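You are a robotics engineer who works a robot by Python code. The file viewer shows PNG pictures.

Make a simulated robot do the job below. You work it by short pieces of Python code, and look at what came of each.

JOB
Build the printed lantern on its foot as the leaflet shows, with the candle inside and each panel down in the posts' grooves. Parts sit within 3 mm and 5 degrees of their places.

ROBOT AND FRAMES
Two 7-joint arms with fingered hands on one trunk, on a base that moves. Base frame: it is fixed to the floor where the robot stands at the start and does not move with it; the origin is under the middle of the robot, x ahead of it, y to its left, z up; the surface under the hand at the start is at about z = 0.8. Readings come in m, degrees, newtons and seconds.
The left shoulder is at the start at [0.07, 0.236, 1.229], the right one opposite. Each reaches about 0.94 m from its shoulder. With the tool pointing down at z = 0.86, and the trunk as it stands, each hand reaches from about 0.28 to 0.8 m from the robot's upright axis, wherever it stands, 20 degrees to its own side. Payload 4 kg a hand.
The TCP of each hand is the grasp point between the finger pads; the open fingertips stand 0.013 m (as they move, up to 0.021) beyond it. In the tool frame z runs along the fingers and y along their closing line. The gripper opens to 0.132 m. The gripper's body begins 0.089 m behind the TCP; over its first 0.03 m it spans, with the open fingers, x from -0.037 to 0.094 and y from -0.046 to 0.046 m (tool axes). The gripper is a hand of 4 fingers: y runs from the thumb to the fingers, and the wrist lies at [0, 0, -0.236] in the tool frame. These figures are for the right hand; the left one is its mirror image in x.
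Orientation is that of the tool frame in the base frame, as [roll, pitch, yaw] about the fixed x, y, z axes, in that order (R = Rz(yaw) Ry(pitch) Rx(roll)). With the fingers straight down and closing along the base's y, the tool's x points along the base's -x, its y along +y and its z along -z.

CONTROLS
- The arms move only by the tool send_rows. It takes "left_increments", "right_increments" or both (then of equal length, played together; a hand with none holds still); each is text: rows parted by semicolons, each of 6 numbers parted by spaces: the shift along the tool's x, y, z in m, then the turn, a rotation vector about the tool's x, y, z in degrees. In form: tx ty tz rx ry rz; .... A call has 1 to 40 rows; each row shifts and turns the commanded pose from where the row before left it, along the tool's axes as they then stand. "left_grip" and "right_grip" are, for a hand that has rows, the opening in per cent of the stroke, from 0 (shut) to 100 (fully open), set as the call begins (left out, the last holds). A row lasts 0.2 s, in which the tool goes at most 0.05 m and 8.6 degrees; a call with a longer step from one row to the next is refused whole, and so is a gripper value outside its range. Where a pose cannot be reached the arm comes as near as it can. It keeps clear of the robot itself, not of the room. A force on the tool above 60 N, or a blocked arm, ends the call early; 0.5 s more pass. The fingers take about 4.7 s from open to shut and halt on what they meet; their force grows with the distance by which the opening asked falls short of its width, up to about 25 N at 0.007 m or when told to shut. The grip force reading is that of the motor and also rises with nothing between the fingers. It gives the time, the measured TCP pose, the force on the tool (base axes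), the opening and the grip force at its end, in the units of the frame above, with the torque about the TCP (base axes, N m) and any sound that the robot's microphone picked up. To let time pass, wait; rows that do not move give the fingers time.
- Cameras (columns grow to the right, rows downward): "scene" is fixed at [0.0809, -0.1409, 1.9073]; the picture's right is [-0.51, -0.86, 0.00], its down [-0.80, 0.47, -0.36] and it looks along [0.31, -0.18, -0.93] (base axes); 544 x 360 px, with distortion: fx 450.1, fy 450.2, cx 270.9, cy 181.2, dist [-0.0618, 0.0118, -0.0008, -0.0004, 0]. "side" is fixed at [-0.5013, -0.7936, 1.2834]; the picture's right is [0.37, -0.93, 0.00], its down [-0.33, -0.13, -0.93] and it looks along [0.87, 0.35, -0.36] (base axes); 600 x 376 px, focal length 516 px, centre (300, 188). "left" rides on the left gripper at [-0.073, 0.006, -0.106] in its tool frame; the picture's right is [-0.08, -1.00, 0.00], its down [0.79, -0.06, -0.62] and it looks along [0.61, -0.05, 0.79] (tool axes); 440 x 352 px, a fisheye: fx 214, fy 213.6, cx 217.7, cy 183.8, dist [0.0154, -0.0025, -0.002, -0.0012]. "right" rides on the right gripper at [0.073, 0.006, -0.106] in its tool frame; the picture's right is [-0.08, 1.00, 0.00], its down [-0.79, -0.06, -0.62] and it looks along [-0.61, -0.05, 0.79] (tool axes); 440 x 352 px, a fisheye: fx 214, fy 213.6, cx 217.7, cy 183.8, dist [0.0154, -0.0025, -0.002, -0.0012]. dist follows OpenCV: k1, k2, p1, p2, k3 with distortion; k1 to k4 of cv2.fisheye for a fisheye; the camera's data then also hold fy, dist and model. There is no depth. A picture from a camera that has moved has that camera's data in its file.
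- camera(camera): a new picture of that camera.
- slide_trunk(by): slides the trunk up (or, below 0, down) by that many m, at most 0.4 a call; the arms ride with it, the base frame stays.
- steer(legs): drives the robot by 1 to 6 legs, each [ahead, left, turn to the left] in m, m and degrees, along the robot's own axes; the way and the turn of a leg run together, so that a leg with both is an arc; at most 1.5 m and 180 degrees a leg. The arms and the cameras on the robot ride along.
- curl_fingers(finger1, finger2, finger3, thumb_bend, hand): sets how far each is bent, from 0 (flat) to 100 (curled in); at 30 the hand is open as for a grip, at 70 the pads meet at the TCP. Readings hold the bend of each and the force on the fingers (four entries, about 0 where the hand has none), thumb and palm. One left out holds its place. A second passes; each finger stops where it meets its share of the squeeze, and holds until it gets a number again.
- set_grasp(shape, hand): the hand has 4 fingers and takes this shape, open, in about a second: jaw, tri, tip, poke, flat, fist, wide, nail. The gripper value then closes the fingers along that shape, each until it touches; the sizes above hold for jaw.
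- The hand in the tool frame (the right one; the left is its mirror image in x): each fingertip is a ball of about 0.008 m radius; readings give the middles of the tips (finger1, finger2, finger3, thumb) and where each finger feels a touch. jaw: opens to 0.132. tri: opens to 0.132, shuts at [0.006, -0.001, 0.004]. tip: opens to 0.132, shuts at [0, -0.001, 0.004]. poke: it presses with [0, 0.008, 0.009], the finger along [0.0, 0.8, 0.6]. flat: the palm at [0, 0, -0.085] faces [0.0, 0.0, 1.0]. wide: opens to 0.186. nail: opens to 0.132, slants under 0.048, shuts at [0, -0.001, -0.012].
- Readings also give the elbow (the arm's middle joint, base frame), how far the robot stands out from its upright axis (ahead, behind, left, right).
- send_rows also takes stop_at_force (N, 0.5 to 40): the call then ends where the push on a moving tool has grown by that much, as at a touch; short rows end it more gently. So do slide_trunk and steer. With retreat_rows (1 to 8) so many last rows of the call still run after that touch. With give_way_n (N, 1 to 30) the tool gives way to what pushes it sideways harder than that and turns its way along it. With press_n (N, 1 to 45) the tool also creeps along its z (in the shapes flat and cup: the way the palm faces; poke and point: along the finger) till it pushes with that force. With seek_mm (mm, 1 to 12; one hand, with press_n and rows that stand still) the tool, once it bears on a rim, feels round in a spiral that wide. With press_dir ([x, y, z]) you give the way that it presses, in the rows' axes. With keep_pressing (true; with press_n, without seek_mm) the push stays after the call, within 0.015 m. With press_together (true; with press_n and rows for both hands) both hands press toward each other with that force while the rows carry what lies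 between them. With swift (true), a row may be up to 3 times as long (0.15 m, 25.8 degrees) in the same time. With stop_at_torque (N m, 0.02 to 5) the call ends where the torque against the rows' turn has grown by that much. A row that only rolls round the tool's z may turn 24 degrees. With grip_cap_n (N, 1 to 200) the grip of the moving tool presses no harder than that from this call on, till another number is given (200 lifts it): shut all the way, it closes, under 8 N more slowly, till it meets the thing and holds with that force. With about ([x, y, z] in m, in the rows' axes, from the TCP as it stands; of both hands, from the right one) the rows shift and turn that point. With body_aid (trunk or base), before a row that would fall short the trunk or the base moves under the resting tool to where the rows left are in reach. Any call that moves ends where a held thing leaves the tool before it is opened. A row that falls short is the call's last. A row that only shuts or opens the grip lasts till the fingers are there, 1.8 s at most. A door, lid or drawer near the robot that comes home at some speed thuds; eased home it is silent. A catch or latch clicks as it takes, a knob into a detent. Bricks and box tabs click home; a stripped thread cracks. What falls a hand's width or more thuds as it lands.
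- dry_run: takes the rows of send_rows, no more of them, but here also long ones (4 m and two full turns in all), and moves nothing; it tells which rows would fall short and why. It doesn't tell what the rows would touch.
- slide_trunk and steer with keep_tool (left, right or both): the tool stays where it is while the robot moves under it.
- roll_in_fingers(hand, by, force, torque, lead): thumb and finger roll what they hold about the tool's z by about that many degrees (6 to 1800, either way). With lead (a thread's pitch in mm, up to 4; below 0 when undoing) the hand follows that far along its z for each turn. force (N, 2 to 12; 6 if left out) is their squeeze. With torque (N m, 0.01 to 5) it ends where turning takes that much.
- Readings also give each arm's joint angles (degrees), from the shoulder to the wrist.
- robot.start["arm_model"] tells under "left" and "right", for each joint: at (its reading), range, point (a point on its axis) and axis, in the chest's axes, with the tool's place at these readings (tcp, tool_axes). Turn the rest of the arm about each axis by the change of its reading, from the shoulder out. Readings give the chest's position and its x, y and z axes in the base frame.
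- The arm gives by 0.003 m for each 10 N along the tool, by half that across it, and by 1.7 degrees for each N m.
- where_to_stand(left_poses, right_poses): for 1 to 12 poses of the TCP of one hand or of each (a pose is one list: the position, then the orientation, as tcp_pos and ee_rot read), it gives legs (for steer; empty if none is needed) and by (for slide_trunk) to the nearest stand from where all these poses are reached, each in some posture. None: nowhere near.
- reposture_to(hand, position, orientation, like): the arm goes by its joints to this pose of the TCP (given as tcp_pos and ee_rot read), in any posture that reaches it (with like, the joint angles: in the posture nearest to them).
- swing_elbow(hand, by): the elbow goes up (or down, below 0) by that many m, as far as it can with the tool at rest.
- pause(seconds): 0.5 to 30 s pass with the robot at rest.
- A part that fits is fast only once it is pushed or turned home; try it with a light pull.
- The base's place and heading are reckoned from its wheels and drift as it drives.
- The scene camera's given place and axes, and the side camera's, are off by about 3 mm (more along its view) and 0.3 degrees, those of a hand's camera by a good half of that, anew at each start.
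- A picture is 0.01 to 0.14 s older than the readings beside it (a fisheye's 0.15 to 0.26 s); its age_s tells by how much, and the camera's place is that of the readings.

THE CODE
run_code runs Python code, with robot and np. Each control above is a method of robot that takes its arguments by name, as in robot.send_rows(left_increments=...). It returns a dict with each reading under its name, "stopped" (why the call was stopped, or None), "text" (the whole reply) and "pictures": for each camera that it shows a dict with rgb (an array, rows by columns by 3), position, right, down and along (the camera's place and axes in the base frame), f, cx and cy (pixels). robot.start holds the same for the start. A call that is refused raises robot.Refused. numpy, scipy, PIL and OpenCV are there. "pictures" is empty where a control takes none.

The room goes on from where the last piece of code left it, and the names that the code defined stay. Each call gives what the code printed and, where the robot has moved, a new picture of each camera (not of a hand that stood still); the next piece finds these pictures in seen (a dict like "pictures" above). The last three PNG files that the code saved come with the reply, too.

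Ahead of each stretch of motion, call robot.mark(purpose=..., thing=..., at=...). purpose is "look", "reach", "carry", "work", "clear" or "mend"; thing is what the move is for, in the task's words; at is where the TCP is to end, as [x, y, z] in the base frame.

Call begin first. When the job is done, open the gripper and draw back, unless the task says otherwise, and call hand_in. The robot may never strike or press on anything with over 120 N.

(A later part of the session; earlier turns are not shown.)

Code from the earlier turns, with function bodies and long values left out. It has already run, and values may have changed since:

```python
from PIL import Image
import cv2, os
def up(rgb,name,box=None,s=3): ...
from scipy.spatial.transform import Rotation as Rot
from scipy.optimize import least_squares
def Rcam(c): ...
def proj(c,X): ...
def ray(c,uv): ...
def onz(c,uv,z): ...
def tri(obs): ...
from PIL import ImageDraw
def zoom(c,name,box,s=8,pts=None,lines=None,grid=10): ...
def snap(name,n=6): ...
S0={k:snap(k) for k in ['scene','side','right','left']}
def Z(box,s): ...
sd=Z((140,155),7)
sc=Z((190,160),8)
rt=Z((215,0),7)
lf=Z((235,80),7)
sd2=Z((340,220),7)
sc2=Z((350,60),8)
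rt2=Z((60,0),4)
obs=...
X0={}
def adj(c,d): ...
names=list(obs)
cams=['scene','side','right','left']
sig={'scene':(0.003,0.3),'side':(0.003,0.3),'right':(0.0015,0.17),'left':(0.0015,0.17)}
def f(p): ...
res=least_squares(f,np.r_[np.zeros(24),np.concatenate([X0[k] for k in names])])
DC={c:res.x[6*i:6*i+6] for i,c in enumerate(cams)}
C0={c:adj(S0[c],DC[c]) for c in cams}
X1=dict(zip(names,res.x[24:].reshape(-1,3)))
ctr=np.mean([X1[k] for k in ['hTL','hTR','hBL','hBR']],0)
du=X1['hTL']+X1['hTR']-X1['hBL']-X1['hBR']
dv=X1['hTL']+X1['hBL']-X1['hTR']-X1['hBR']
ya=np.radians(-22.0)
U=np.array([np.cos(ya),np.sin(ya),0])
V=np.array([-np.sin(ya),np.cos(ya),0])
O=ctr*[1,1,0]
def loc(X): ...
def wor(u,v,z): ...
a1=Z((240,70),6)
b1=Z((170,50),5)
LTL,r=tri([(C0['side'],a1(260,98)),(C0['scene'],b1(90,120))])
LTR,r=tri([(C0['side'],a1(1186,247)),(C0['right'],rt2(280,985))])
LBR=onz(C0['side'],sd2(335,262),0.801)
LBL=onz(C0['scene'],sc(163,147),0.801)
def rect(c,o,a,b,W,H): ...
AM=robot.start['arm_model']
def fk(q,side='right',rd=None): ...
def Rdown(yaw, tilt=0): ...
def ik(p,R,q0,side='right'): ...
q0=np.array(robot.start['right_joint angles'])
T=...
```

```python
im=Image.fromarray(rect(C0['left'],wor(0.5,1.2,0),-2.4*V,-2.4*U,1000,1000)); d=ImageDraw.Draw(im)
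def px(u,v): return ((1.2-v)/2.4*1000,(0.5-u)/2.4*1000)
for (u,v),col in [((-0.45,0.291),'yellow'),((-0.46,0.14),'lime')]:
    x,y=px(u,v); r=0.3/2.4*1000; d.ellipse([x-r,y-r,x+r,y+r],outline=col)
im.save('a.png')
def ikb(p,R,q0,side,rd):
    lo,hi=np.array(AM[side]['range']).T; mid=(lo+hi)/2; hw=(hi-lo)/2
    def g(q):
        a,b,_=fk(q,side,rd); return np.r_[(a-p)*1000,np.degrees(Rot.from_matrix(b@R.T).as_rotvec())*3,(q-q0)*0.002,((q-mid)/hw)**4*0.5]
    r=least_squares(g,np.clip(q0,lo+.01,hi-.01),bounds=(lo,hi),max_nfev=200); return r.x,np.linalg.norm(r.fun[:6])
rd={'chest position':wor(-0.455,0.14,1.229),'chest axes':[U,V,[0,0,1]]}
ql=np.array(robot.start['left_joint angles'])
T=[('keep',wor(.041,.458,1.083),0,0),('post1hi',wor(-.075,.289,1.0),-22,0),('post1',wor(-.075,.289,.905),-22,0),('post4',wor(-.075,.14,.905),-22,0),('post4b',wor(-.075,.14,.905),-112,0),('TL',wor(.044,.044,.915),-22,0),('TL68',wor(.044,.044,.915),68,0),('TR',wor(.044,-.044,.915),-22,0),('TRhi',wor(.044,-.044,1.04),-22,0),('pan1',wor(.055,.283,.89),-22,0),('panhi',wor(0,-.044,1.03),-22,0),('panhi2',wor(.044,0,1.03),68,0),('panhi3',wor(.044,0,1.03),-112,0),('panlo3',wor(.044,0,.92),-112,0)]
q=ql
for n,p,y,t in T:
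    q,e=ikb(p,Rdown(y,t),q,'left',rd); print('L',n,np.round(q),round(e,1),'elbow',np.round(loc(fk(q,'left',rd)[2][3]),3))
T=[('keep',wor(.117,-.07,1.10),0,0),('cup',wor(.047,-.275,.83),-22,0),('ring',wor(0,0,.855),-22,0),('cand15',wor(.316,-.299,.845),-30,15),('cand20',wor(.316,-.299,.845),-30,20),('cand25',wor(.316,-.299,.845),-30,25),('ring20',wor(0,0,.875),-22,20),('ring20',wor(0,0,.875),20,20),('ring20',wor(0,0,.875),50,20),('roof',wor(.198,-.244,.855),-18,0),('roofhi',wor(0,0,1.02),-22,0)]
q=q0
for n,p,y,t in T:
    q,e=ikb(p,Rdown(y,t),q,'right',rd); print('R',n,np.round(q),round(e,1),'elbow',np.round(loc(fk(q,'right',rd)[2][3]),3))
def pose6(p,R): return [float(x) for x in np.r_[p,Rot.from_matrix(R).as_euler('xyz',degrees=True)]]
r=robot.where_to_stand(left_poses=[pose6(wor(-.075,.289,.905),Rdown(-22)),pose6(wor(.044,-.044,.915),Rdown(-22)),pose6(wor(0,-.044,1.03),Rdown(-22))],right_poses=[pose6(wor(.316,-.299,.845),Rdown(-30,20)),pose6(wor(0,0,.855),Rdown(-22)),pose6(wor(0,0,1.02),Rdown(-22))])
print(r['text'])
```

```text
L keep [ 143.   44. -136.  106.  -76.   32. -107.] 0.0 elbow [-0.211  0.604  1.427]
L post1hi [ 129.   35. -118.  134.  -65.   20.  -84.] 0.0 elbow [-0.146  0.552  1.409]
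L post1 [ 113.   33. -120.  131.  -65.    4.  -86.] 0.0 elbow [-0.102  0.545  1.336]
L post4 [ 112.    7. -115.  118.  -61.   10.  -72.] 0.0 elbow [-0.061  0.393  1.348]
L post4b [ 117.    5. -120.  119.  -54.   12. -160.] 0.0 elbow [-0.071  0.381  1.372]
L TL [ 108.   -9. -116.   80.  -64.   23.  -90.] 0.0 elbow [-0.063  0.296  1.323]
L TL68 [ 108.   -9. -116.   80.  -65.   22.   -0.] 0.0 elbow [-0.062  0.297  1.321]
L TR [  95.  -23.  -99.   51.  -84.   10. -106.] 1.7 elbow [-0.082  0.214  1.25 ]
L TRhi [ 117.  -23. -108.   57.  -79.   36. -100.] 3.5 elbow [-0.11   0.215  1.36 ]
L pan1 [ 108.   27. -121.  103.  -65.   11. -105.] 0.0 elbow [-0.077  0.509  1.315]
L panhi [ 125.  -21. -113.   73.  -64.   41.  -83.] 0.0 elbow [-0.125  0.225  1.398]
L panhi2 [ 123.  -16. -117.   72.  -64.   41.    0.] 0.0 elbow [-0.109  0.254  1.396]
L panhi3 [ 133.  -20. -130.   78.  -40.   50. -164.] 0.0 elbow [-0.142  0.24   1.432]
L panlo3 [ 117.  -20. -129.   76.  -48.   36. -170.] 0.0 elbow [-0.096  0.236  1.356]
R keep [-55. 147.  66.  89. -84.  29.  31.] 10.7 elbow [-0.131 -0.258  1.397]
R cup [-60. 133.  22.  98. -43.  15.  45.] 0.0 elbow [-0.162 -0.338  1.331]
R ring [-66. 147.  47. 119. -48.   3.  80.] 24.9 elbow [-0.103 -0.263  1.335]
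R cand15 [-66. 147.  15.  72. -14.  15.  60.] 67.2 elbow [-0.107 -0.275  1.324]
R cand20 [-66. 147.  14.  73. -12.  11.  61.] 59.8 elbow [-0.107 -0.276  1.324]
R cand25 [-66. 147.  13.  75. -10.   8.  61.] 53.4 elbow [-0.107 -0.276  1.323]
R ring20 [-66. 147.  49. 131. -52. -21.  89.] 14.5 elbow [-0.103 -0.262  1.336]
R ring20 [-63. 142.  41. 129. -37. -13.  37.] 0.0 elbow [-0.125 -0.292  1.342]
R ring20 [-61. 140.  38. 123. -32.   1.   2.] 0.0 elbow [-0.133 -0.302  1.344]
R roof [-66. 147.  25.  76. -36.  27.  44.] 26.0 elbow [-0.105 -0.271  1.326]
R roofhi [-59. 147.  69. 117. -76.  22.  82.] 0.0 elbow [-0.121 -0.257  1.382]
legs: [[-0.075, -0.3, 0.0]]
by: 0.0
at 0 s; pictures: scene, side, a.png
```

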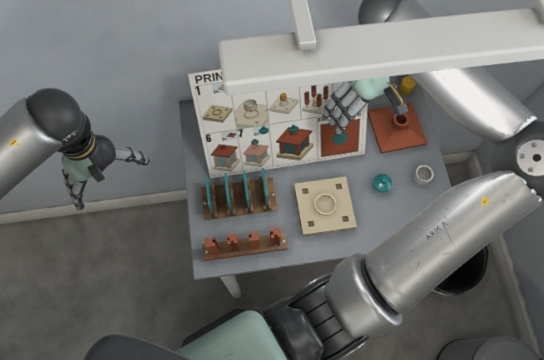

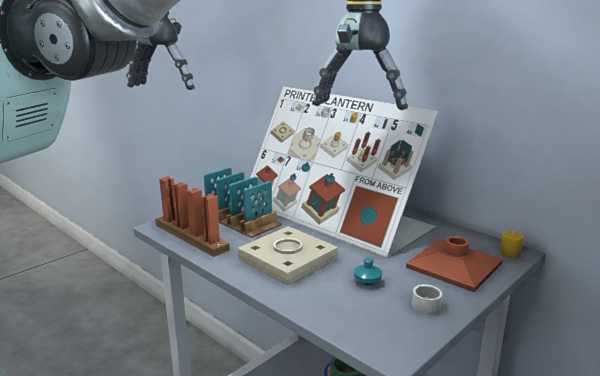

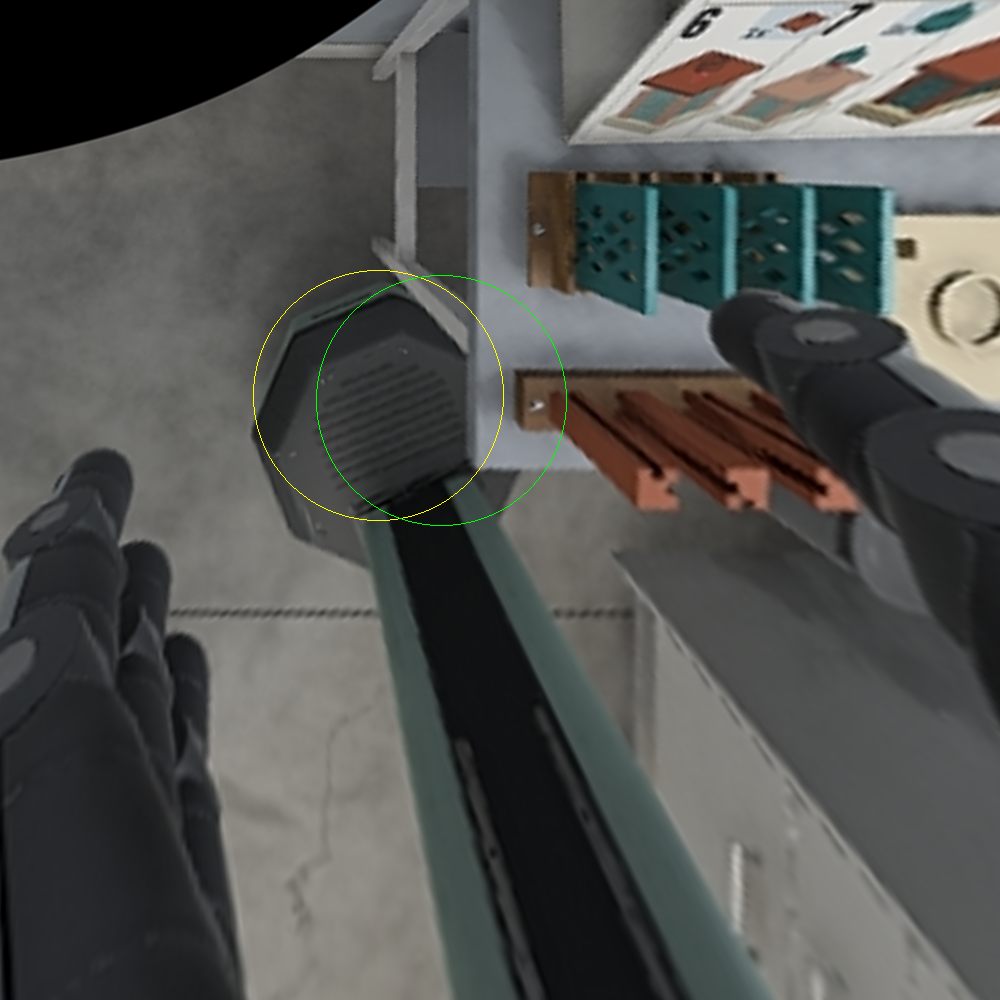

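```python
a=onz(C0['scene'],b1(70,440),0.8); b=onz(C0['side'],sd2(560,190),0.8); print(loc(a),loc(b))
n1=np.cross(LTL-LBL,a-LBL); n2=np.cross(LTR-LBR,b-LBR)
for z in [1.5,1.6,1.7,1.8,2.2]:
    x=np.linalg.solve(np.array([n1,n2,[0,0,1]]),[n1@LBL,n2@LBR,z]); print(z,loc(x), 'lamp',loc(onz(C0['scene'],(226,92),z)),loc(onz(C0['scene'],(219,42),z)),loc(onz(C0['scene'],(305,45),z)))
def best(p,R,side,rd,seeds):
    out=[]
    for s in seeds:
        q,e=ikb(p,R,np.array(s,float),side,rd); out.append((np.round(q),round(e,1),np.round(loc(fk(q,side,rd)[2][3]),3)))
    return out
rd={'chest position':wor(-0.46,0.05,1.229),'chest axes':[U,V,[0,0,1]]}
T=[('keep',wor(.041,.458,1.083),0,0),('post1hi',wor(-.075,.289,1.0),68,0),('post1',wor(-.075,.289,.905),68,0),('post4',wor(-.075,.14,.905),68,0),('TL',wor(.044,.044,.915),158,0),('TR',wor(.044,-.044,.915),68,0),('BR',wor(-.044,-.044,.915),68,0),('TRhi',wor(.044,-.044,1.04),68,0),('pan1',wor(.055,.283,.89),-22,0),('panhi',wor(0,-.044,1.03),-22,0),('panhi2',wor(.044,0,1.03),68,0),('panhi3',wor(-.044,0,1.03),68,0)]
for n,p,y,t in T: print('L',n,*best(p,Rdown(y,t),'left',rd,[ql]))
T=[('cup',wor(.047,-.275,.83),-22,0),('ring',wor(0,0,.855),-22,0),('cand15',wor(.316,-.299,.845),-28,15),('cand20',wor(.316,-.299,.845),-28,20),('ring15',wor(0,0,.875),-10,15),('ring20',wor(0,0,.875),0,20),('roof',wor(.198,-.244,.855),-18,0),('roofhi',wor(0,0,1.02),-22,0)]
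for n,p,y,t in T: print('R',n,*best(p,Rdown(y,t),'right',rd,[q0,[100,40,-100,100,-70,20,20]]))
```

```text
[0.2529 0.3419 0.8   ] [ 0.2206 -0.1558  0.8   ]
1.5 [-0.0752  0.0202  1.5   ] lamp [-0.065   0.1981  1.5   ] [0.0003 0.1987 1.5   ] [-0.0174  0.105   1.5   ]
1.6 [-0.0205  0.0213  1.6   ] lamp [-0.1285  0.1963  1.6   ] [-0.0791  0.1968  1.6   ] [-0.0926  0.126   1.6   ]
1.7 [0.0342 0.0223 1.7   ] lamp [-0.192   0.1945  1.7   ] [-0.1586  0.1949  1.7   ] [-0.1677  0.1469  1.7   ]
1.8 [0.0889 0.0234 1.8   ] lamp [-0.2555  0.1928  1.8   ] [-0.2381  0.1929  1.8   ] [-0.2428  0.1679  1.8   ]
2.2 [0.3078 0.0276 2.2   ] lamp [-0.5096  0.1857  2.2   ] [-0.556   0.1852  2.2   ] [-0.5434  0.2518  2.2   ]
L keep (array([ 145.,   50., -143.,   98.,  -80.,   31., -123.]), np.float64(0.0), array([-0.238,  0.541,  1.412]))
L post1hi (array([ 133.,   50., -124.,  135.,  -72.,   19.,  -10.]), np.float64(0.0), array([-0.204,  0.537,  1.383]))
L post1 (array([ 115.,   50., -123.,  133.,  -70.,    3.,  -12.]), np.float64(0.0), array([-0.167,  0.539,  1.315]))
L post4 (array([ 112.,   23., -117.,  127.,  -63.,    6.,   10.]), np.float64(0.0), array([-0.081,  0.396,  1.341]))
L TL (array([ 109.,    5., -117.,   93.,  -64.,   18.,   87.]), np.float64(0.0), array([-0.06 ,  0.292,  1.331]))
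L TR (array([ 108.,   -9., -116.,   79.,  -65.,   23.,   -2.]), np.float64(0.0), array([-0.067,  0.208,  1.32 ]))
L BR (array([ 110.,   -6., -112.,   98.,  -63.,   17.,   14.]), np.float64(0.0), array([-0.069,  0.221,  1.338]))
L TRhi (array([ 125.,   -9., -116.,   80.,  -64.,   39.,   -0.]), np.float64(0.0), array([-0.107,  0.208,  1.411]))
L pan1 (array([ 109.,   39., -122.,  104.,  -67.,    9., -117.]), np.float64(0.0), array([-0.117,  0.485,  1.307]))
L panhi (array([ 126.,   -6., -113.,   91.,  -62.,   35.,  -82.]), np.float64(0.0), array([-0.109,  0.223,  1.419]))
L panhi2 (array([ 124.,   -2., -116.,   88.,  -64.,   35.,   -0.]), np.float64(0.0), array([-0.1  ,  0.251,  1.413]))
L panhi3 (array([ 127.,    2., -110.,  106.,  -62.,   31.,   15.]), np.float64(0.0), array([-0.111,  0.273,  1.432]))
R cup (array([-64., 140.,  30., 103., -46.,  11.,  56.]), np.float64(0.0), array([-0.135, -0.394,  1.329])) (array([  98.,   52., -118.,   99.,  -68.,    2.,   47.]), np.float64(0.0), array([-0.158, -0.439,  1.249]))
R ring (array([-66., 147.,  48., 122., -39.,   1.,  83.]), np.float64(69.7), array([-0.108, -0.352,  1.336])) (array([ 102.,   16., -117.,  106.,  -64.,    5.,   89.]), np.float64(0.0), array([-0.057, -0.25 ,  1.291]))
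R cand15 (array([-66., 147.,  23.,  78., -18.,  10.,  59.]), np.float64(75.7), array([-0.11 , -0.362,  1.326])) (array([  87.,   14., -129.,   22.,  -54.,   29.,   30.]), np.float64(0.0), array([-0.052, -0.246,  1.196]))
R cand20 (array([-66., 147.,  23.,  79., -17.,   7.,  59.]), np.float64(68.7), array([-0.11 , -0.362,  1.326])) (array([  84.,   25., -101.,   35.,  -59.,    2.,   19.]), np.float64(0.0), array([-0.068, -0.302,  1.193]))
R ring15 (array([-66., 147.,  50., 128., -40., -12.,  72.]), np.float64(51.4), array([-0.108, -0.352,  1.337])) (array([ 104.,   19., -116.,  119.,  -63.,  -13.,   85.]), np.float64(0.0), array([-0.063, -0.27 ,  1.301]))
R ring20 (array([-66., 147.,  48., 129., -37., -17.,  61.]), np.float64(41.9), array([-0.108, -0.352,  1.336])) (array([ 101.,   24., -114.,  123.,  -63.,  -21.,   74.]), np.float64(0.0), array([-0.069, -0.299,  1.28 ]))
R roof (array([-66., 147.,  33.,  84., -38.,  20.,  50.]), np.float64(41.5), array([-0.109, -0.358,  1.329])) (array([  96.,   26., -122.,   57.,  -68.,   20.,   30.]), np.float64(0.0), array([-0.07 , -0.311,  1.251]))
R roofhi (array([-66., 147.,  79., 118., -71.,  17.,  88.]), np.float64(37.4), array([-0.11 , -0.346,  1.351])) (array([ 126.,   17., -116.,  111.,  -64.,   27.,   92.]), np.float64(0.0), array([-0.111, -0.256,  1.422]))
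at 0 s; pictures: none, as the robot has not moved
```

```python
from scipy.interpolate import PchipInterpolator
from scipy.spatial.transform import Slerp
last=robot.start
def pose(side,r=None):
    r=r or last
    return np.array(r[side+'_tcp_pos'],float),Rot.from_euler('xyz',r[side+'_ee_rot'],degrees=True).as_matrix()
def show(side,r=None):
    r=r or last; p,R=pose(side,r)
    print('t',r.get('t'),'stop',r['stopped'],'| loc',np.round(loc(p)*1000,1),'rot',r[side+'_ee_rot'],'F',r[side+'_ft_force'],'M',r[side+'_wrist_torque'],'w',r[side+'_width'],'g',r[side+'_grasp_force'],'ff',r[side+'_finger forces'])
def mark(purpose,thing,at): robot.mark(purpose=purpose,thing=thing,at=[float(x) for x in at])
mark('reach','candle cup',wor(.047,-.275,.83))
last=robot.steer(legs=[[-0.054,-0.235,-22.0]],keep_tool='left')
print(last['text'])
show('left');show('right')
```

```text
t: 5.7
left_tcp_pos: [0.5166, -0.0255, 1.0832]
left_ee_rot: [179.9, 0.0, -179.8]
left_ft_force: [0.3, -0.5, 0.6]
left_wrist_torque: [-0.01, -0.02, 0.0]
left_width: 0.1318
left_grasp_force: 0.1
left_shape: jaw
left_bend: [30.0, 30.0, 30.0, 30.0]
left_finger forces: [0.0, 0.1, 0.0, 0.0, 0.1, 0.0]
left_fingertips: [[-0.0224, 0.0737, 0.0048], [0.0002, 0.0745, 0.0048], [0.0234, 0.0744, 0.005], [0.0, -0.076, 0.0047]]
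left_joint angles: [144.7, 53.0, -139.1, 99.6, -84.0, 28.9, -123.5]
left_elbow: [0.2953, 0.1645, 1.4011]
right_tcp_pos: [0.0617, -0.8699, 1.1025]
right_ee_rot: [179.8, -0.2, 158.2]
right_ft_force: [0.5, 0.1, -0.3]
right_wrist_torque: [0.0, 0.01, 0.01]
right_width: 0.1317
right_grasp_force: 0.1
right_shape: jaw
right_bend: [30.0, 30.0, 30.0, 30.0]
right_finger forces: [0.0, 0.0, 0.0, 0.0, 0.1, 0.0]
right_fingertips: [[0.0226, 0.0741, 0.0052], [-0.0004, 0.0731, 0.0045], [-0.0232, 0.0745, 0.0059], [0.0005, -0.0748, 0.004]]
right_joint angles: [1.3, 122.4, -0.1, 102.1, -83.8, 31.9, 13.4]
right_elbow: [-0.2048, -0.7431, 1.4157]
trunk travel left (down, up): [-0.709, 0.231]
robot x, y, heading: [-0.0983, -0.2155, -21.7]
stands out: [0.592, 0.288, 0.584, 0.633]
chest position: [-0.0949, -0.2194, 1.2288]
chest axes: [[0.928, -0.3725, -0.0027], [0.3725, 0.928, 0.0004], [0.0023, -0.0014, 1.0]]
t 5.7 stop None | loc [  38.9  460.7 1083.2] rot [179.9, 0.0, -179.8] F [0.3, -0.5, 0.6] M [-0.01, -0.02, 0.0] w 0.1318 g 0.1 ff [0.0, 0.1, 0.0, 0.0, 0.1, 0.0]
t 5.7 stop None | loc [ -66.5 -492.6 1102.5] rot [179.8, -0.2, 158.2] F [0.5, 0.1, -0.3] M [0.0, 0.01, 0.01] w 0.1317 g 0.1 ff [0.0, 0.0, 0.0, 0.0, 0.1, 0.0]
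at 6 s; pictures: scene, right, left, side
```

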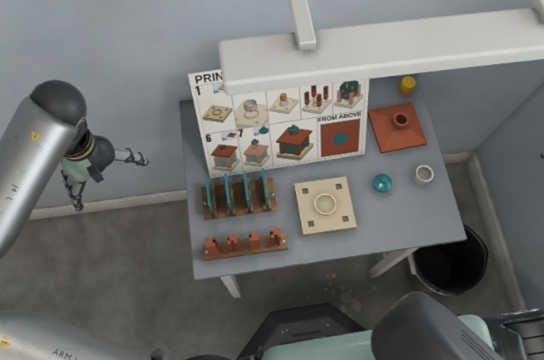

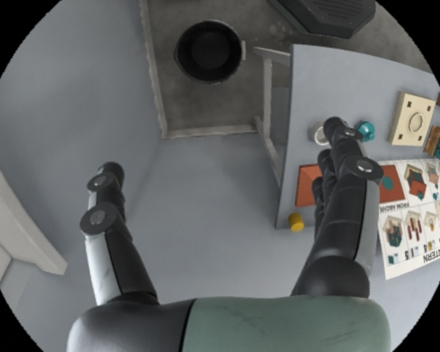

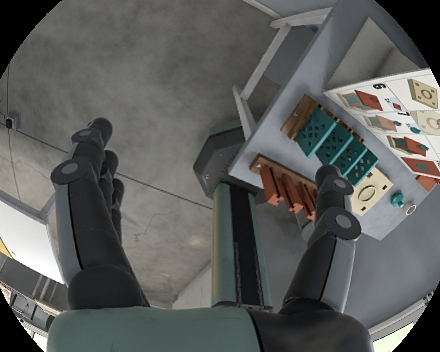

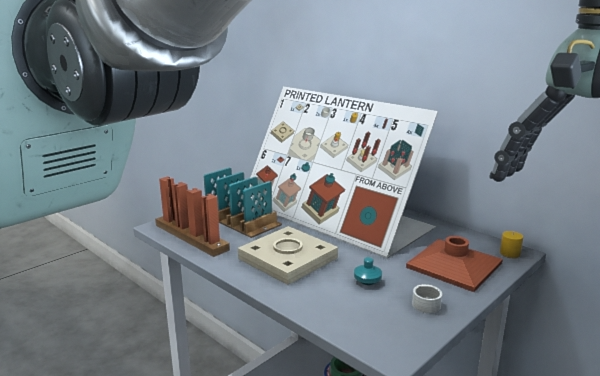

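```python
S1={k:snap(k) for k in cams}
RD1=last
C1={c:adj(S1[c],DC[c]) for c in cams}
pts=np.array([X1[k] for k in names])
zoom(C1['left'],'a.png',(235,80,440,245),7,pts=proj(C1['left'],pts))
zoom(C1['right'],'b.png',(270,80,440,245),7,pts=proj(C1['right'],pts))
for s in ['left','right']:
  for rd_,S in [(robot.start,S0),(RD1,S1)]:
    p,R=pose(s,rd_); print(s,R.T@(S[s]['position']-p),R.T@S[s]['right'],R.T@S[s]['along'])
```

```text
left [-0.0717  0.007  -0.1062] [-0.0766 -0.9971  0.0011] [ 0.614  -0.0463  0.7879]
left [-0.0725  0.0079 -0.1056] [-0.0768 -0.9971  0.0007] [ 0.6177 -0.0472  0.785 ]
right [ 0.0729  0.0046 -0.1077] [-0.0785  0.9969 -0.0018] [-0.6141 -0.047   0.7878]
right [ 0.0735  0.0063 -0.1072] [-0.0778  0.997   0.003 ] [-0.617  -0.0505  0.7855]
at 6 s; pictures: a.png, b.png
```

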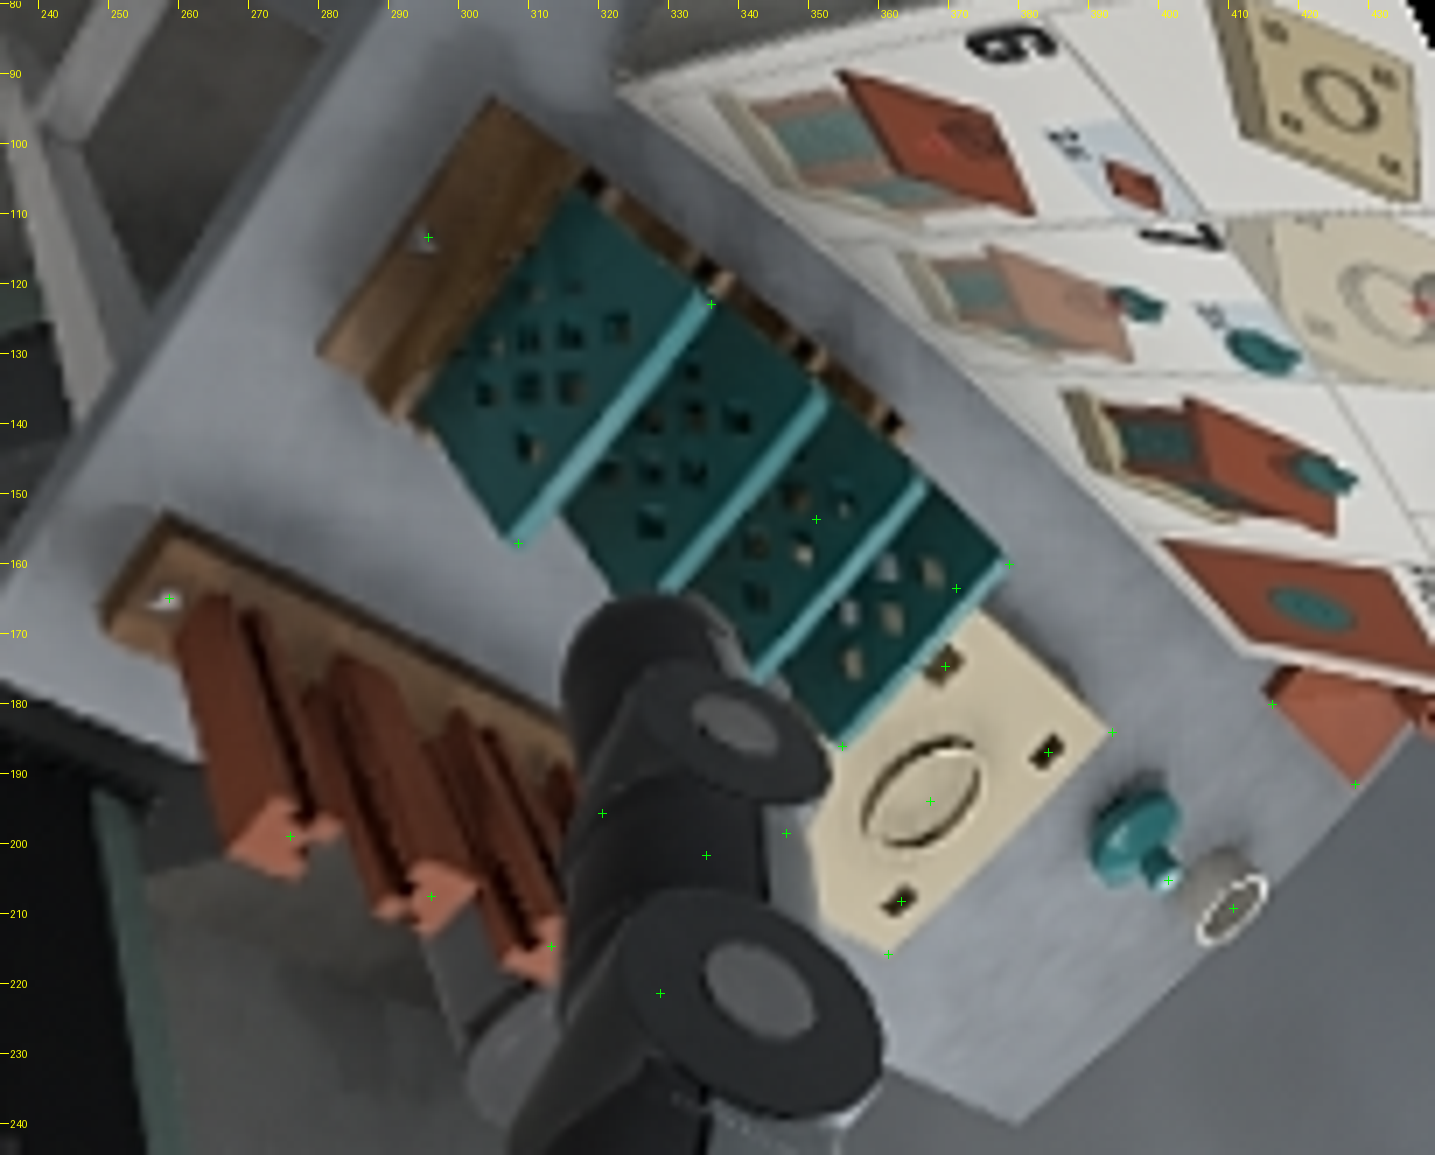

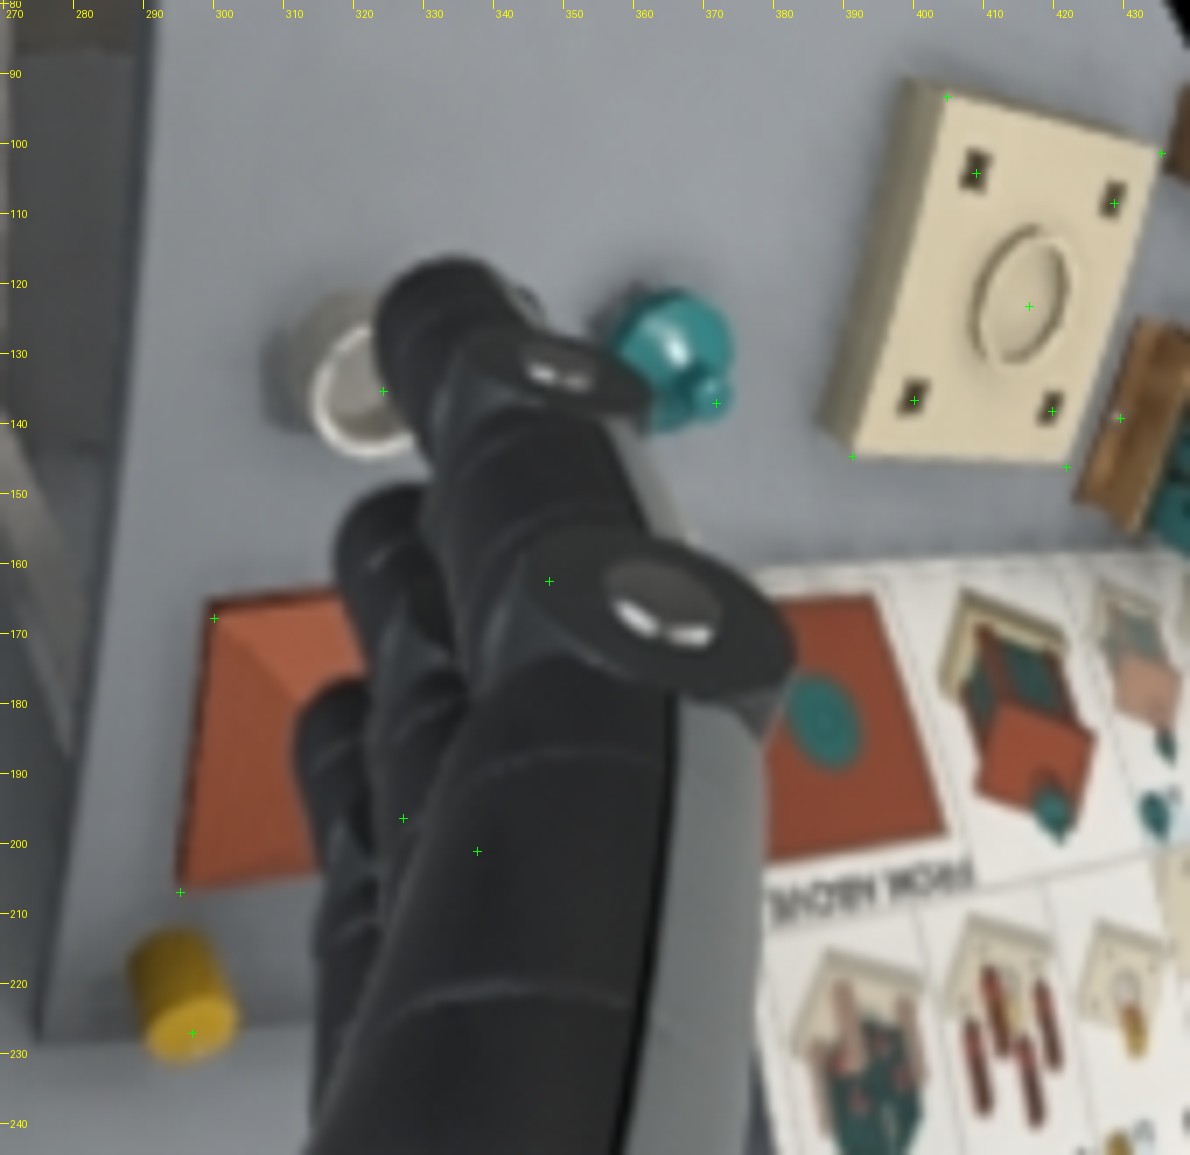

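```python
from scipy.interpolate import BSpline
HE={'left':[],'right':[]}
def logHE(side,r,c):
    p,R=pose(side,r); HE[side].append((R.T@(c['position']-p),R.T@Rcam(c).T))
for s in HE:
    logHE(s,robot.start,S0[s]); logHE(s,RD1,S1[s])
def he(side):
    return np.mean([h[0] for h in HE[side]],0),Rot.from_matrix([h[1] for h in HE[side]]).mean().as_matrix()
def est(side,c=None):
    c=c or robot.camera(camera=side)['pictures'][side]
    t,Rc=he(side); R=Rcam(c).T@Rc.T
    return c['position']-R@t,R
def path(p0,R0,vias,p1,R1,v=0.04,w=7.0,rspan=(0,1),nmin=2):
    P=np.array([p0]+list(vias)+[p1],float); k=min(2,len(P)-1)
    kn=np.r_[[0]*k,np.linspace(0,1,len(P)-k+1),[1]*k]
    D=BSpline(kn,P,k)(np.linspace(0,1,400)); s=np.r_[0,np.cumsum(np.linalg.norm(np.diff(D,axis=0),axis=1))]; L=s[-1]
    rv=Rot.from_matrix(R0.T@R1).as_rotvec(); ang=np.degrees(np.linalg.norm(rv))
    for n in range(nmin,41):
        i=np.arange(n); wgt=np.minimum(1,np.minimum((i+1)/2.5,(n-i)/3.0)); fr=np.cumsum(wgt)/wgt.sum()
        g=np.clip((fr-rspan[0])/(rspan[1]-rspan[0]),0,1)
        if np.diff(np.r_[0,fr]).max()*L<=v and np.diff(np.r_[0,g]).max()*ang<=w: break
    return [(np.array([np.interp(a*L,s,D[:,j]) for j in range(3)]),R0@Rot.from_rotvec(rv*b).as_matrix()) for a,b in zip(fr,g)]
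def rows(p0,R0,poses):
    out=[]
    for p,R in poses:
        out.append(' '.join('%.5f'%x for x in R0.T@(p-p0))+' '+' '.join('%.4f'%x for x in Rot.from_matrix(R0.T@R).as_rotvec(degrees=True))); p0,R0=p,R
    return '; '.join(out)
def send(side,txt,grip=None,**kw):
    global last
    kw[side+'_increments']=txt
    if grip is not None: kw[side+'_grip']=grip
    last=robot.send_rows(**kw)
    c=robot.camera(camera=side)['pictures'][side]; logHE(side,last,last['pictures'].get(side,c))
    show(side); p,R=est(side,c); print('   est',np.round(loc(p)*1000,1),np.round(Rot.from_matrix(R).as_euler('xyz',degrees=True),2))
    return last
def go(side,p1,R1,vias=(),grip=None,v=0.04,w=7.0,rspan=(0,1),nmin=2,dry=False,**kw):
    p0,R0=est(side); txt=rows(p0,R0,path(p0,R0,vias,p1,R1 if R1 is not None else R0,v,w,rspan,nmin))
    if dry: r=robot.dry_run(**{side+'_increments':txt}); print(txt.count(';')+1,'rows:',r['text']); return r
    return send(side,txt,grip,**kw)
def still(n): return '; '.join(['0 0 0 0 0 0']*n)
p0,R0=est('right')
seq=[(wor(.047,-.275,.88),Rdown(-22)),(wor(.047,-.275,.83),Rdown(-22)),(wor(.047,-.275,.92),Rdown(-22)),(wor(0,0,.92),Rdown(-22)),(wor(0,0,.855),Rdown(-22)),(wor(0,0,.95),Rdown(-22)),(wor(.05,-.27,.95),Rdown(-25,10)),(wor(.3,-.299,.92),Rdown(-28,18)),(wor(.316,-.299,.845),Rdown(-28,18))]
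print(robot.dry_run(right_increments=rows(p0,R0,seq))['text'])
r=go('right',wor(.047,-.275,.88),Rdown(-22),vias=[wor(.04,-.29,.96)],dry=True)
```

```text
right hand would fall short: row 4, 5, 6, 7, 8, 9 (row 4: joint 1, 2 at its end (1 is at the shoulder); short by 0.111 m and 0.0 degrees; another posture of the arm reaches the last pose; with body_aid the robot looks for a place from which the rows are in reach)
right fingertips at the last pose, as now bent (base frame): [[0.505, -0.759, 0.835], [0.524, -0.77, 0.842], [0.544, -0.78, 0.849], [0.454, -0.901, 0.843]]
11 rows: every row is in reach
right fingertips at the last pose, as now bent (base frame): [[0.254, -0.634, 0.876], [0.276, -0.642, 0.876], [0.297, -0.651, 0.876], [0.22, -0.78, 0.877]]
at 6 s; pictures: scene, side
```

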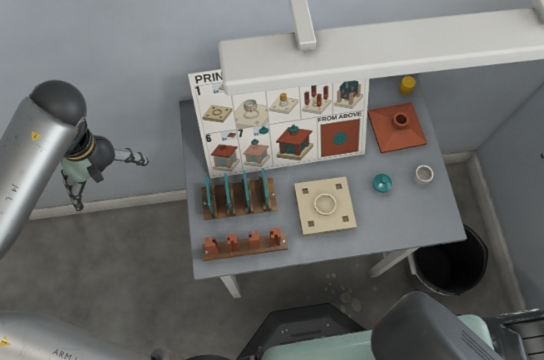

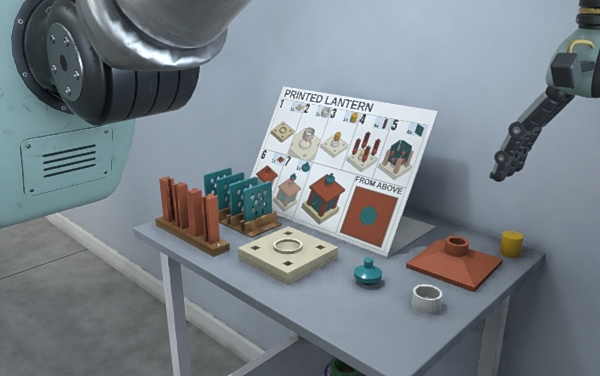

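```python
qa=np.array(last['right_joint angles'])
for seed in ([100,50,-100,100,-80,10,40],[90,55,-100,100,-80,10,40]):
  qb,e=ikb(wor(.047,-.275,.905),Rdown(-22),np.array(seed,float),'right',last); print(qb,e)
for a in np.linspace(0,1,11):
    p,R,pts=fk(qa+(qb-qa)*a,'right',last); print(round(a,1),np.round(loc(p),3),np.round(Rot.from_matrix(R).as_euler('xyz',degrees=True)),'elbow',np.round(loc(pts[3]),3),'wr',np.round(loc(pts[4]),3))
```

```text
[ 112.6184   52.6774 -124.1239  105.0545  -71.2821    9.0674   49.9241] 0.0009592773483469891
[ 112.5299   52.7115 -123.9907  105.0421  -71.3631    9.0282   49.8993] 0.0009740531566894336
0.0 [-0.07  -0.491  1.105] [-180.    0.  158.] elbow [-0.361 -0.474  1.417] wr [-0.08  -0.45   1.408]
0.1 [-0.091 -0.506  1.063] [174.   1. 150.] elbow [-0.389 -0.497  1.376] wr [-0.107 -0.496  1.369]
0.2 [-0.098 -0.497  1.015] [168.   0. 145.] elbow [-0.401 -0.515  1.331] wr [-0.119 -0.522  1.321]
0.3 [-0.091 -0.469  0.968] [163.  -1. 142.] elbow [-0.396 -0.525  1.286] wr [-0.115 -0.527  1.271]
0.4 [-0.075 -0.427  0.929] [159.  -3. 142.] elbow [-0.376 -0.529  1.247] wr [-0.096 -0.512  1.227]
0.5 [-0.054 -0.378  0.902] [156.  -5. 144.] elbow [-0.344 -0.527  1.219] wr [-0.067 -0.481  1.195]
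0.6 [-0.032 -0.33   0.885] [156.  -6. 148.] elbow [-0.304 -0.519  1.205] wr [-0.036 -0.438  1.178]
0.7 [-0.012 -0.29   0.878] [159.  -6. 151.] elbow [-0.262 -0.505  1.208] wr [-0.007 -0.39   1.175]
0.8 [ 0.006 -0.265  0.879] [163.  -5. 155.] elbow [-0.222 -0.487  1.226] wr [ 0.015 -0.341  1.182]
0.9 [ 0.025 -0.259  0.887] [171.  -3. 157.] elbow [-0.189 -0.466  1.258] wr [ 0.03  -0.299  1.198]
1.0 [ 0.047 -0.275  0.905] [180.   0. 158.] elbow [-0.168 -0.441  1.302] wr [ 0.038 -0.267  1.219]
at 6 s; pictures: none, as the robot has not moved
```

```python
mark('reach','candle cup',wor(.047,-.275,.83))
p6=pose6(wor(.047,-.275,.915),Rdown(-22))
last=robot.reposture_to(hand='right',position=p6[:3],orientation=p6[3:],like=[105,53,-114,105,-79,8,48])
print(last['right_joint angles'],last['right_elbow']); show('right')
S2=snap('right'); logHE('right',last,S2)
print(HE['right'][-1][0])
zoom(S2,'a.png',(0,0,440,352),3,pts=proj(S2,pts),grid=20)
```

```text
[111.2, 54.3, -119.3, 106.1, -75.2, 8.3, 50.0] [-0.0205, -0.7885, 1.296]
t 10.8 stop None | loc [  48.  -275.8  913.9] rot [-179.9, 0.1, 157.9] F [-0.2, 0.5, 0.4] M [0.02, -0.02, -0.01] w 0.1317 g 0.0 ff [0.0, 0.0, 0.0, 0.0, 0.1, 0.1]
[ 0.0728  0.0079 -0.1067]
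at 11 s; pictures: scene, right, side, a.png
```

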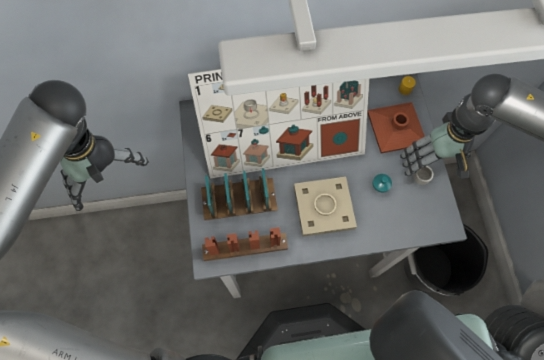

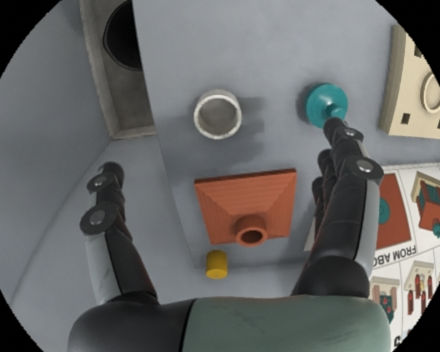

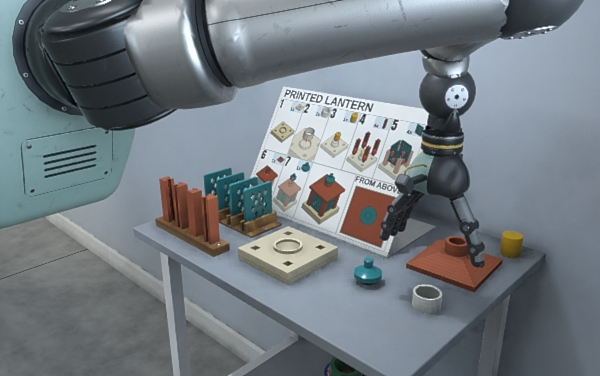

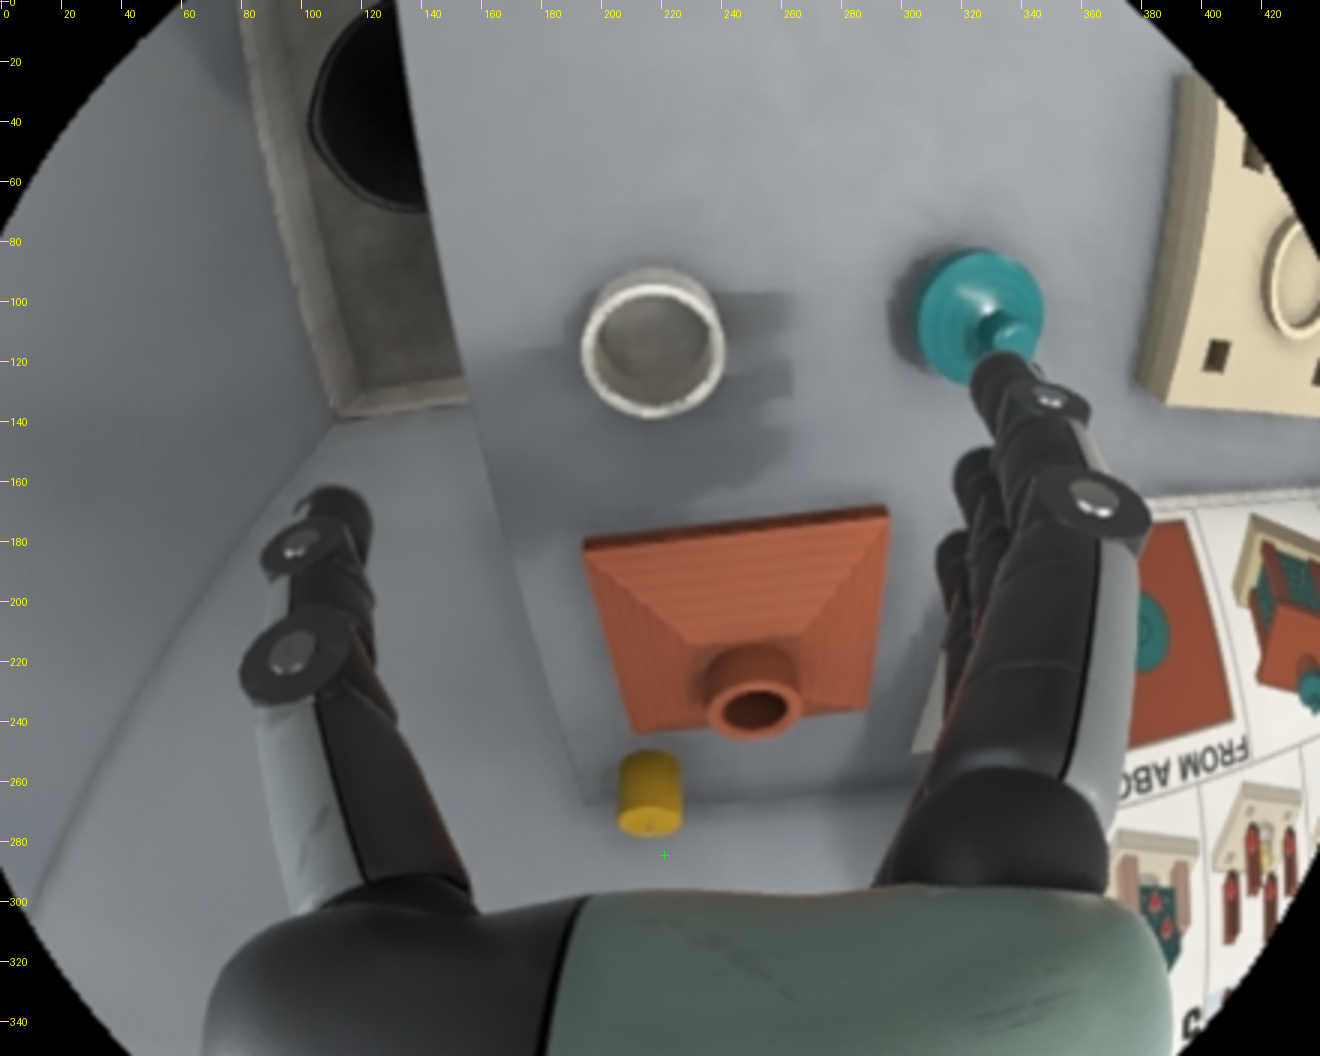

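```python
from scipy.ndimage import map_coordinates, spline_filter
def prep(c):
    if '_sp' not in c:
        A=c.get('rgbf',c['rgb']).astype(float); c['_sp']=[spline_filter(A[...,i],3,mode='nearest') for i in range(3)]
    return c['_sp']
def samp(c,uv): return np.stack([map_coordinates(s,[uv[...,1],uv[...,0]],order=3,prefilter=False,mode='nearest') for s in prep(c)],-1)
def findedge(c,X,rng=2.0,thr=5,col=None):
    uv=proj(c,X); t=np.gradient(uv,axis=0); t/=np.linalg.norm(t,axis=1)[:,None]+1e-12; n=np.c_[t[:,1],-t[:,0]]
    s=np.arange(-rng,rng+1e-6,0.05); Q=uv[:,None]+s[None,:,None]*n[:,None]
    G=samp(c,Q+0.5*n[:,None])-samp(c,Q-0.5*n[:,None])
    g=np.linalg.norm(G,axis=-1)/1.732 if col is None else np.abs(G@np.array(col,float))
    pk=(g[:,1:-1]>g[:,:-2])&(g[:,1:-1]>=g[:,2:]); sc_=np.where(pk,g[:,1:-1]*np.exp(-0.5*(s[1:-1]/rng)**2),0)
    i=sc_.argmax(1); k=np.arange(len(uv)); H,W=c['rgb'].shape[:2]
    ok=(sc_[k,i]>thr)&(uv[:,0]>2)&(uv[:,0]<W-3)&(uv[:,1]>2)&(uv[:,1]<H-3)
    if c.get('model')=='fisheye': ok&=np.hypot(uv[:,0]-c['cx'],uv[:,1]-c['cy'])<232
    if 'mask' in c:
        ij=np.clip(np.round(uv).astype(int),0,[W-1,H-1]); ok&=~c['mask'][ij[:,1],ij[:,0]]
    return Q[k,i+1],n,ok
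def efit(model,p0,rngs=(2.5,1.5,1.0),prior=None,thr=5,col=None,verbose=True):
    # model(p) -> list of (camera, Nx3 curve); p in mm / degrees
    p=np.array(p0,float); pi=p.copy()
    for rng in rngs:
        E=[findedge(c,X,rng,thr,col) for c,X in model(p)]
        def g(q):
            r=[(((proj(c,X)-e)*n).sum(1))[ok] for (c,X),(e,n,ok) in zip(model(q),E)]
            if prior is not None: r.append((q-pi)/np.array(prior)*0.3)
            return np.concatenate(r)
        res=least_squares(g,p,loss='soft_l1',f_scale=0.25,diff_step=None); p=res.x
    if verbose:
        J=res.jac; sdv=np.sqrt(np.diag(np.linalg.pinv(J.T@J)))*0.3
        print('fit',np.round(p,2),'+-',np.round(sdv,2),'n',len(res.fun),'med',round(float(np.median(np.abs(res.fun))),3))
    return p
def W(a): a=np.asarray(a,float)/1000; return O+a[...,0:1]*U+a[...,1:2]*V+a[...,2:3]*np.array([0,0,1.])
def circ(u,v,z,r,a0=0,a1=360,n=60):
    a=np.radians(np.linspace(a0,a1,n)); return W(np.c_[u+r*np.cos(a),v+r*np.sin(a),z+0*a])
def seg(a,b,n=12,m=0.12): t=np.linspace(m,1-m,n)[:,None]; return np.asarray(a,float)*(1-t)+np.asarray(b,float)*t
def draw(c,name,M,box=None,s=None,pad=14):
    L=[proj(cc,X) for cc,X in M if cc['rgb'] is c['rgb']]
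    if box is None:
        A=np.concatenate(L); box=tuple(int(x) for x in np.r_[np.maximum(A.min(0)-pad,0),np.minimum(A.max(0)+pad,c['rgb'].shape[1::-1])])
    s=s or max(2,min(14,int(1000/max(box[2]-box[0],box[3]-box[1]))))
    return zoom(c,name,box,s,lines=L)
def sheet(ims,name):
    Wd=sum(i.width for i in ims); H=max(i.height for i in ims); o=Image.new('RGB',(Wd,H)); x=0
    for i in ims: o.paste(i,(x,0)); x+=i.width
    o.save(name)
for c in list(C0.values())+list(C1.values())+[S2]: prep(c)
CS=[C0['right'],C1['side'],C1['scene']]
def ringm(CC): return lambda p:[(c,circ(p[0],p[1],p[2],r)) for c in CC for r in p[3:]]
print('cup'); pcup=efit(ringm(CS),[47,-275,825,23,19.5],rngs=(1,0.8,0.8))
print('ring'); pring=efit(ringm(CS),[0,0,831.5,28,24.5],rngs=(1,0.8,0.8))
print('chim'); pch=efit(ringm(CS),[198,-243.6,852,20,14],rngs=(1,0.8,0.8))
print('cand'); pca=efit(ringm(CS),[316.4,-299.3,841,18],rngs=(1,0.8,0.8))
print('cup now'); m=ringm([S2]); p=efit(m,pcup,rngs=(1.5,1,1),prior=[9,9,.01,9,9])
print('chim now'); p2=efit(m,pch,rngs=(1.5,1,1),prior=[9,9,.01,9,9])
print('cand now'); p3=efit(m,pca,rngs=(1.5,1,1),prior=[9,9,.01,9])
sheet([draw(S2,None,m(p),s=8),draw(S2,None,m(p2),s=8),draw(S2,None,m(p3),s=8)],'a.png')
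print(loc(est('right')[0]))
```

```text
cup
fit [  46.87 -275.6   825.29   23.39   19.16] +- [0.07 0.06 0.08 0.06 0.06] n 360 med 0.103
ring
fit [  0.2    0.06 832.32  27.98  23.86] +- [0.06 0.07 0.1  0.06 0.06] n 360 med 0.131
chim
fit [ 199.12 -243.5   851.72   20.87   14.21] +- [0.09 0.07 0.09 0.07 0.07] n 359 med 0.149
cand
fit [ 315.7  -299.19  841.51   18.79] +- [0.17 0.11 0.15 0.08] n 180 med 0.1
cup now
fit [  47.1  -273.75  825.29   22.94   19.36] +- [0.06 0.05 0.01 0.05 0.06] n 124 med 0.204
chim now
fit [ 197.54 -241.94  851.72   20.61   14.08] +- [0.1  0.07 0.01 0.09 0.08] n 125 med 0.191
cand now
fit [ 313.26 -296.9   841.51   18.42] +- [0.23 0.18 0.01 0.14] n 63 med 0.149
[ 0.0482 -0.274   0.9134]
at 11 s; pictures: a.png
```

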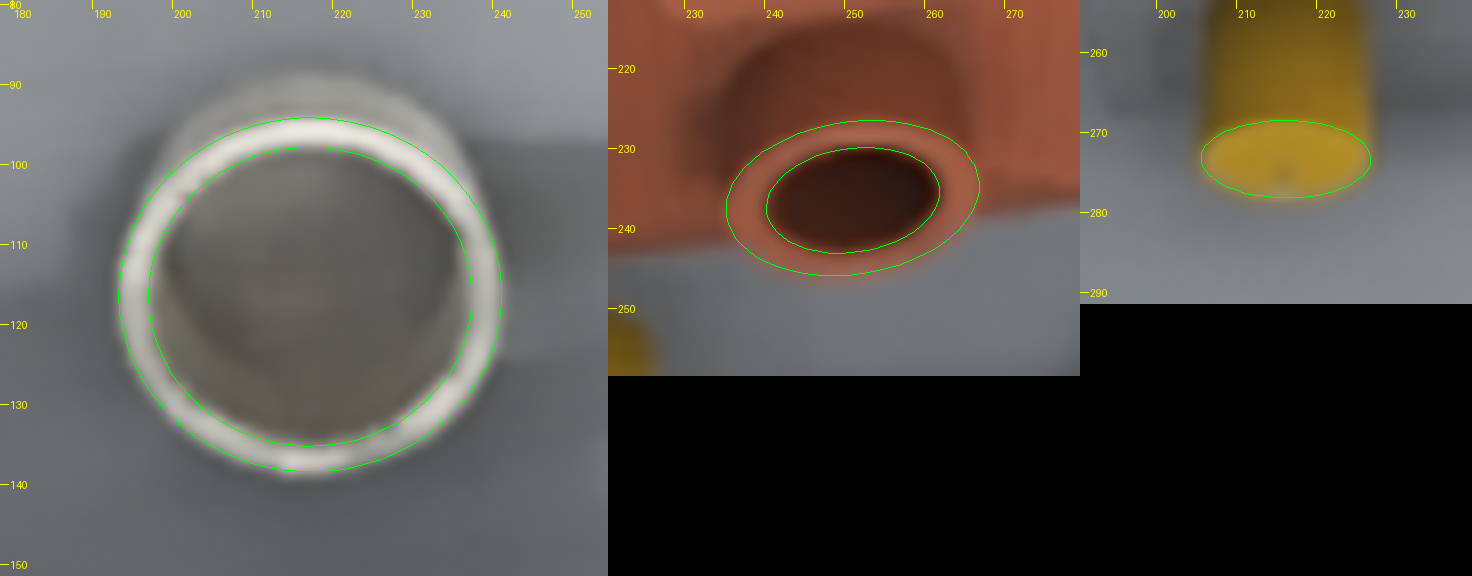

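```python
mark('reach','candle cup',W([47.4,-273.8,829]))
r=go('right',W([47.4,-273.6,829]),Rdown(-22),grip=48,v=0.014)
print(r['right_fingertips'],r['right_bend'],r['pictures'].keys())
S3=snap('right'); prep(S3)
m=ringm([S3]); p=efit(m,[47.4,-273.8,824,22.9,19.4],rngs=(2,1.5,1),prior=[9,9,9,.01,.01])
draw(S3,'a.png',m(p),pad=60)
```

```text
t 12.9 stop None | loc [  46.2 -274.4  831.1] rot [-179.9, 0.1, 157.9] F [-0.7, 0.1, -0.6] M [-0.02, 0.01, 0.0] w 0.0645 g 0.0 ff [0.1, 0.1, 0.1, 0.1, 0.1, 0.1]
   est [  46.1 -274.9  830.3] [-179.94    0.02  157.88]
[[0.0228, 0.0391, 0.0052], [0.0005, 0.0391, 0.0049], [-0.0226, 0.0388, 0.0053], [-0.0006, -0.0444, 0.0036]] [52.0, 51.0, 51.0, 50.0] dict_keys([])
fit [  46.58 -275.3   824.24   22.9    19.4 ] +- [0.14 0.05 0.2  0.01 0.01] n 116 med 0.39
at 13 s; pictures: scene, right, side, a.png
```

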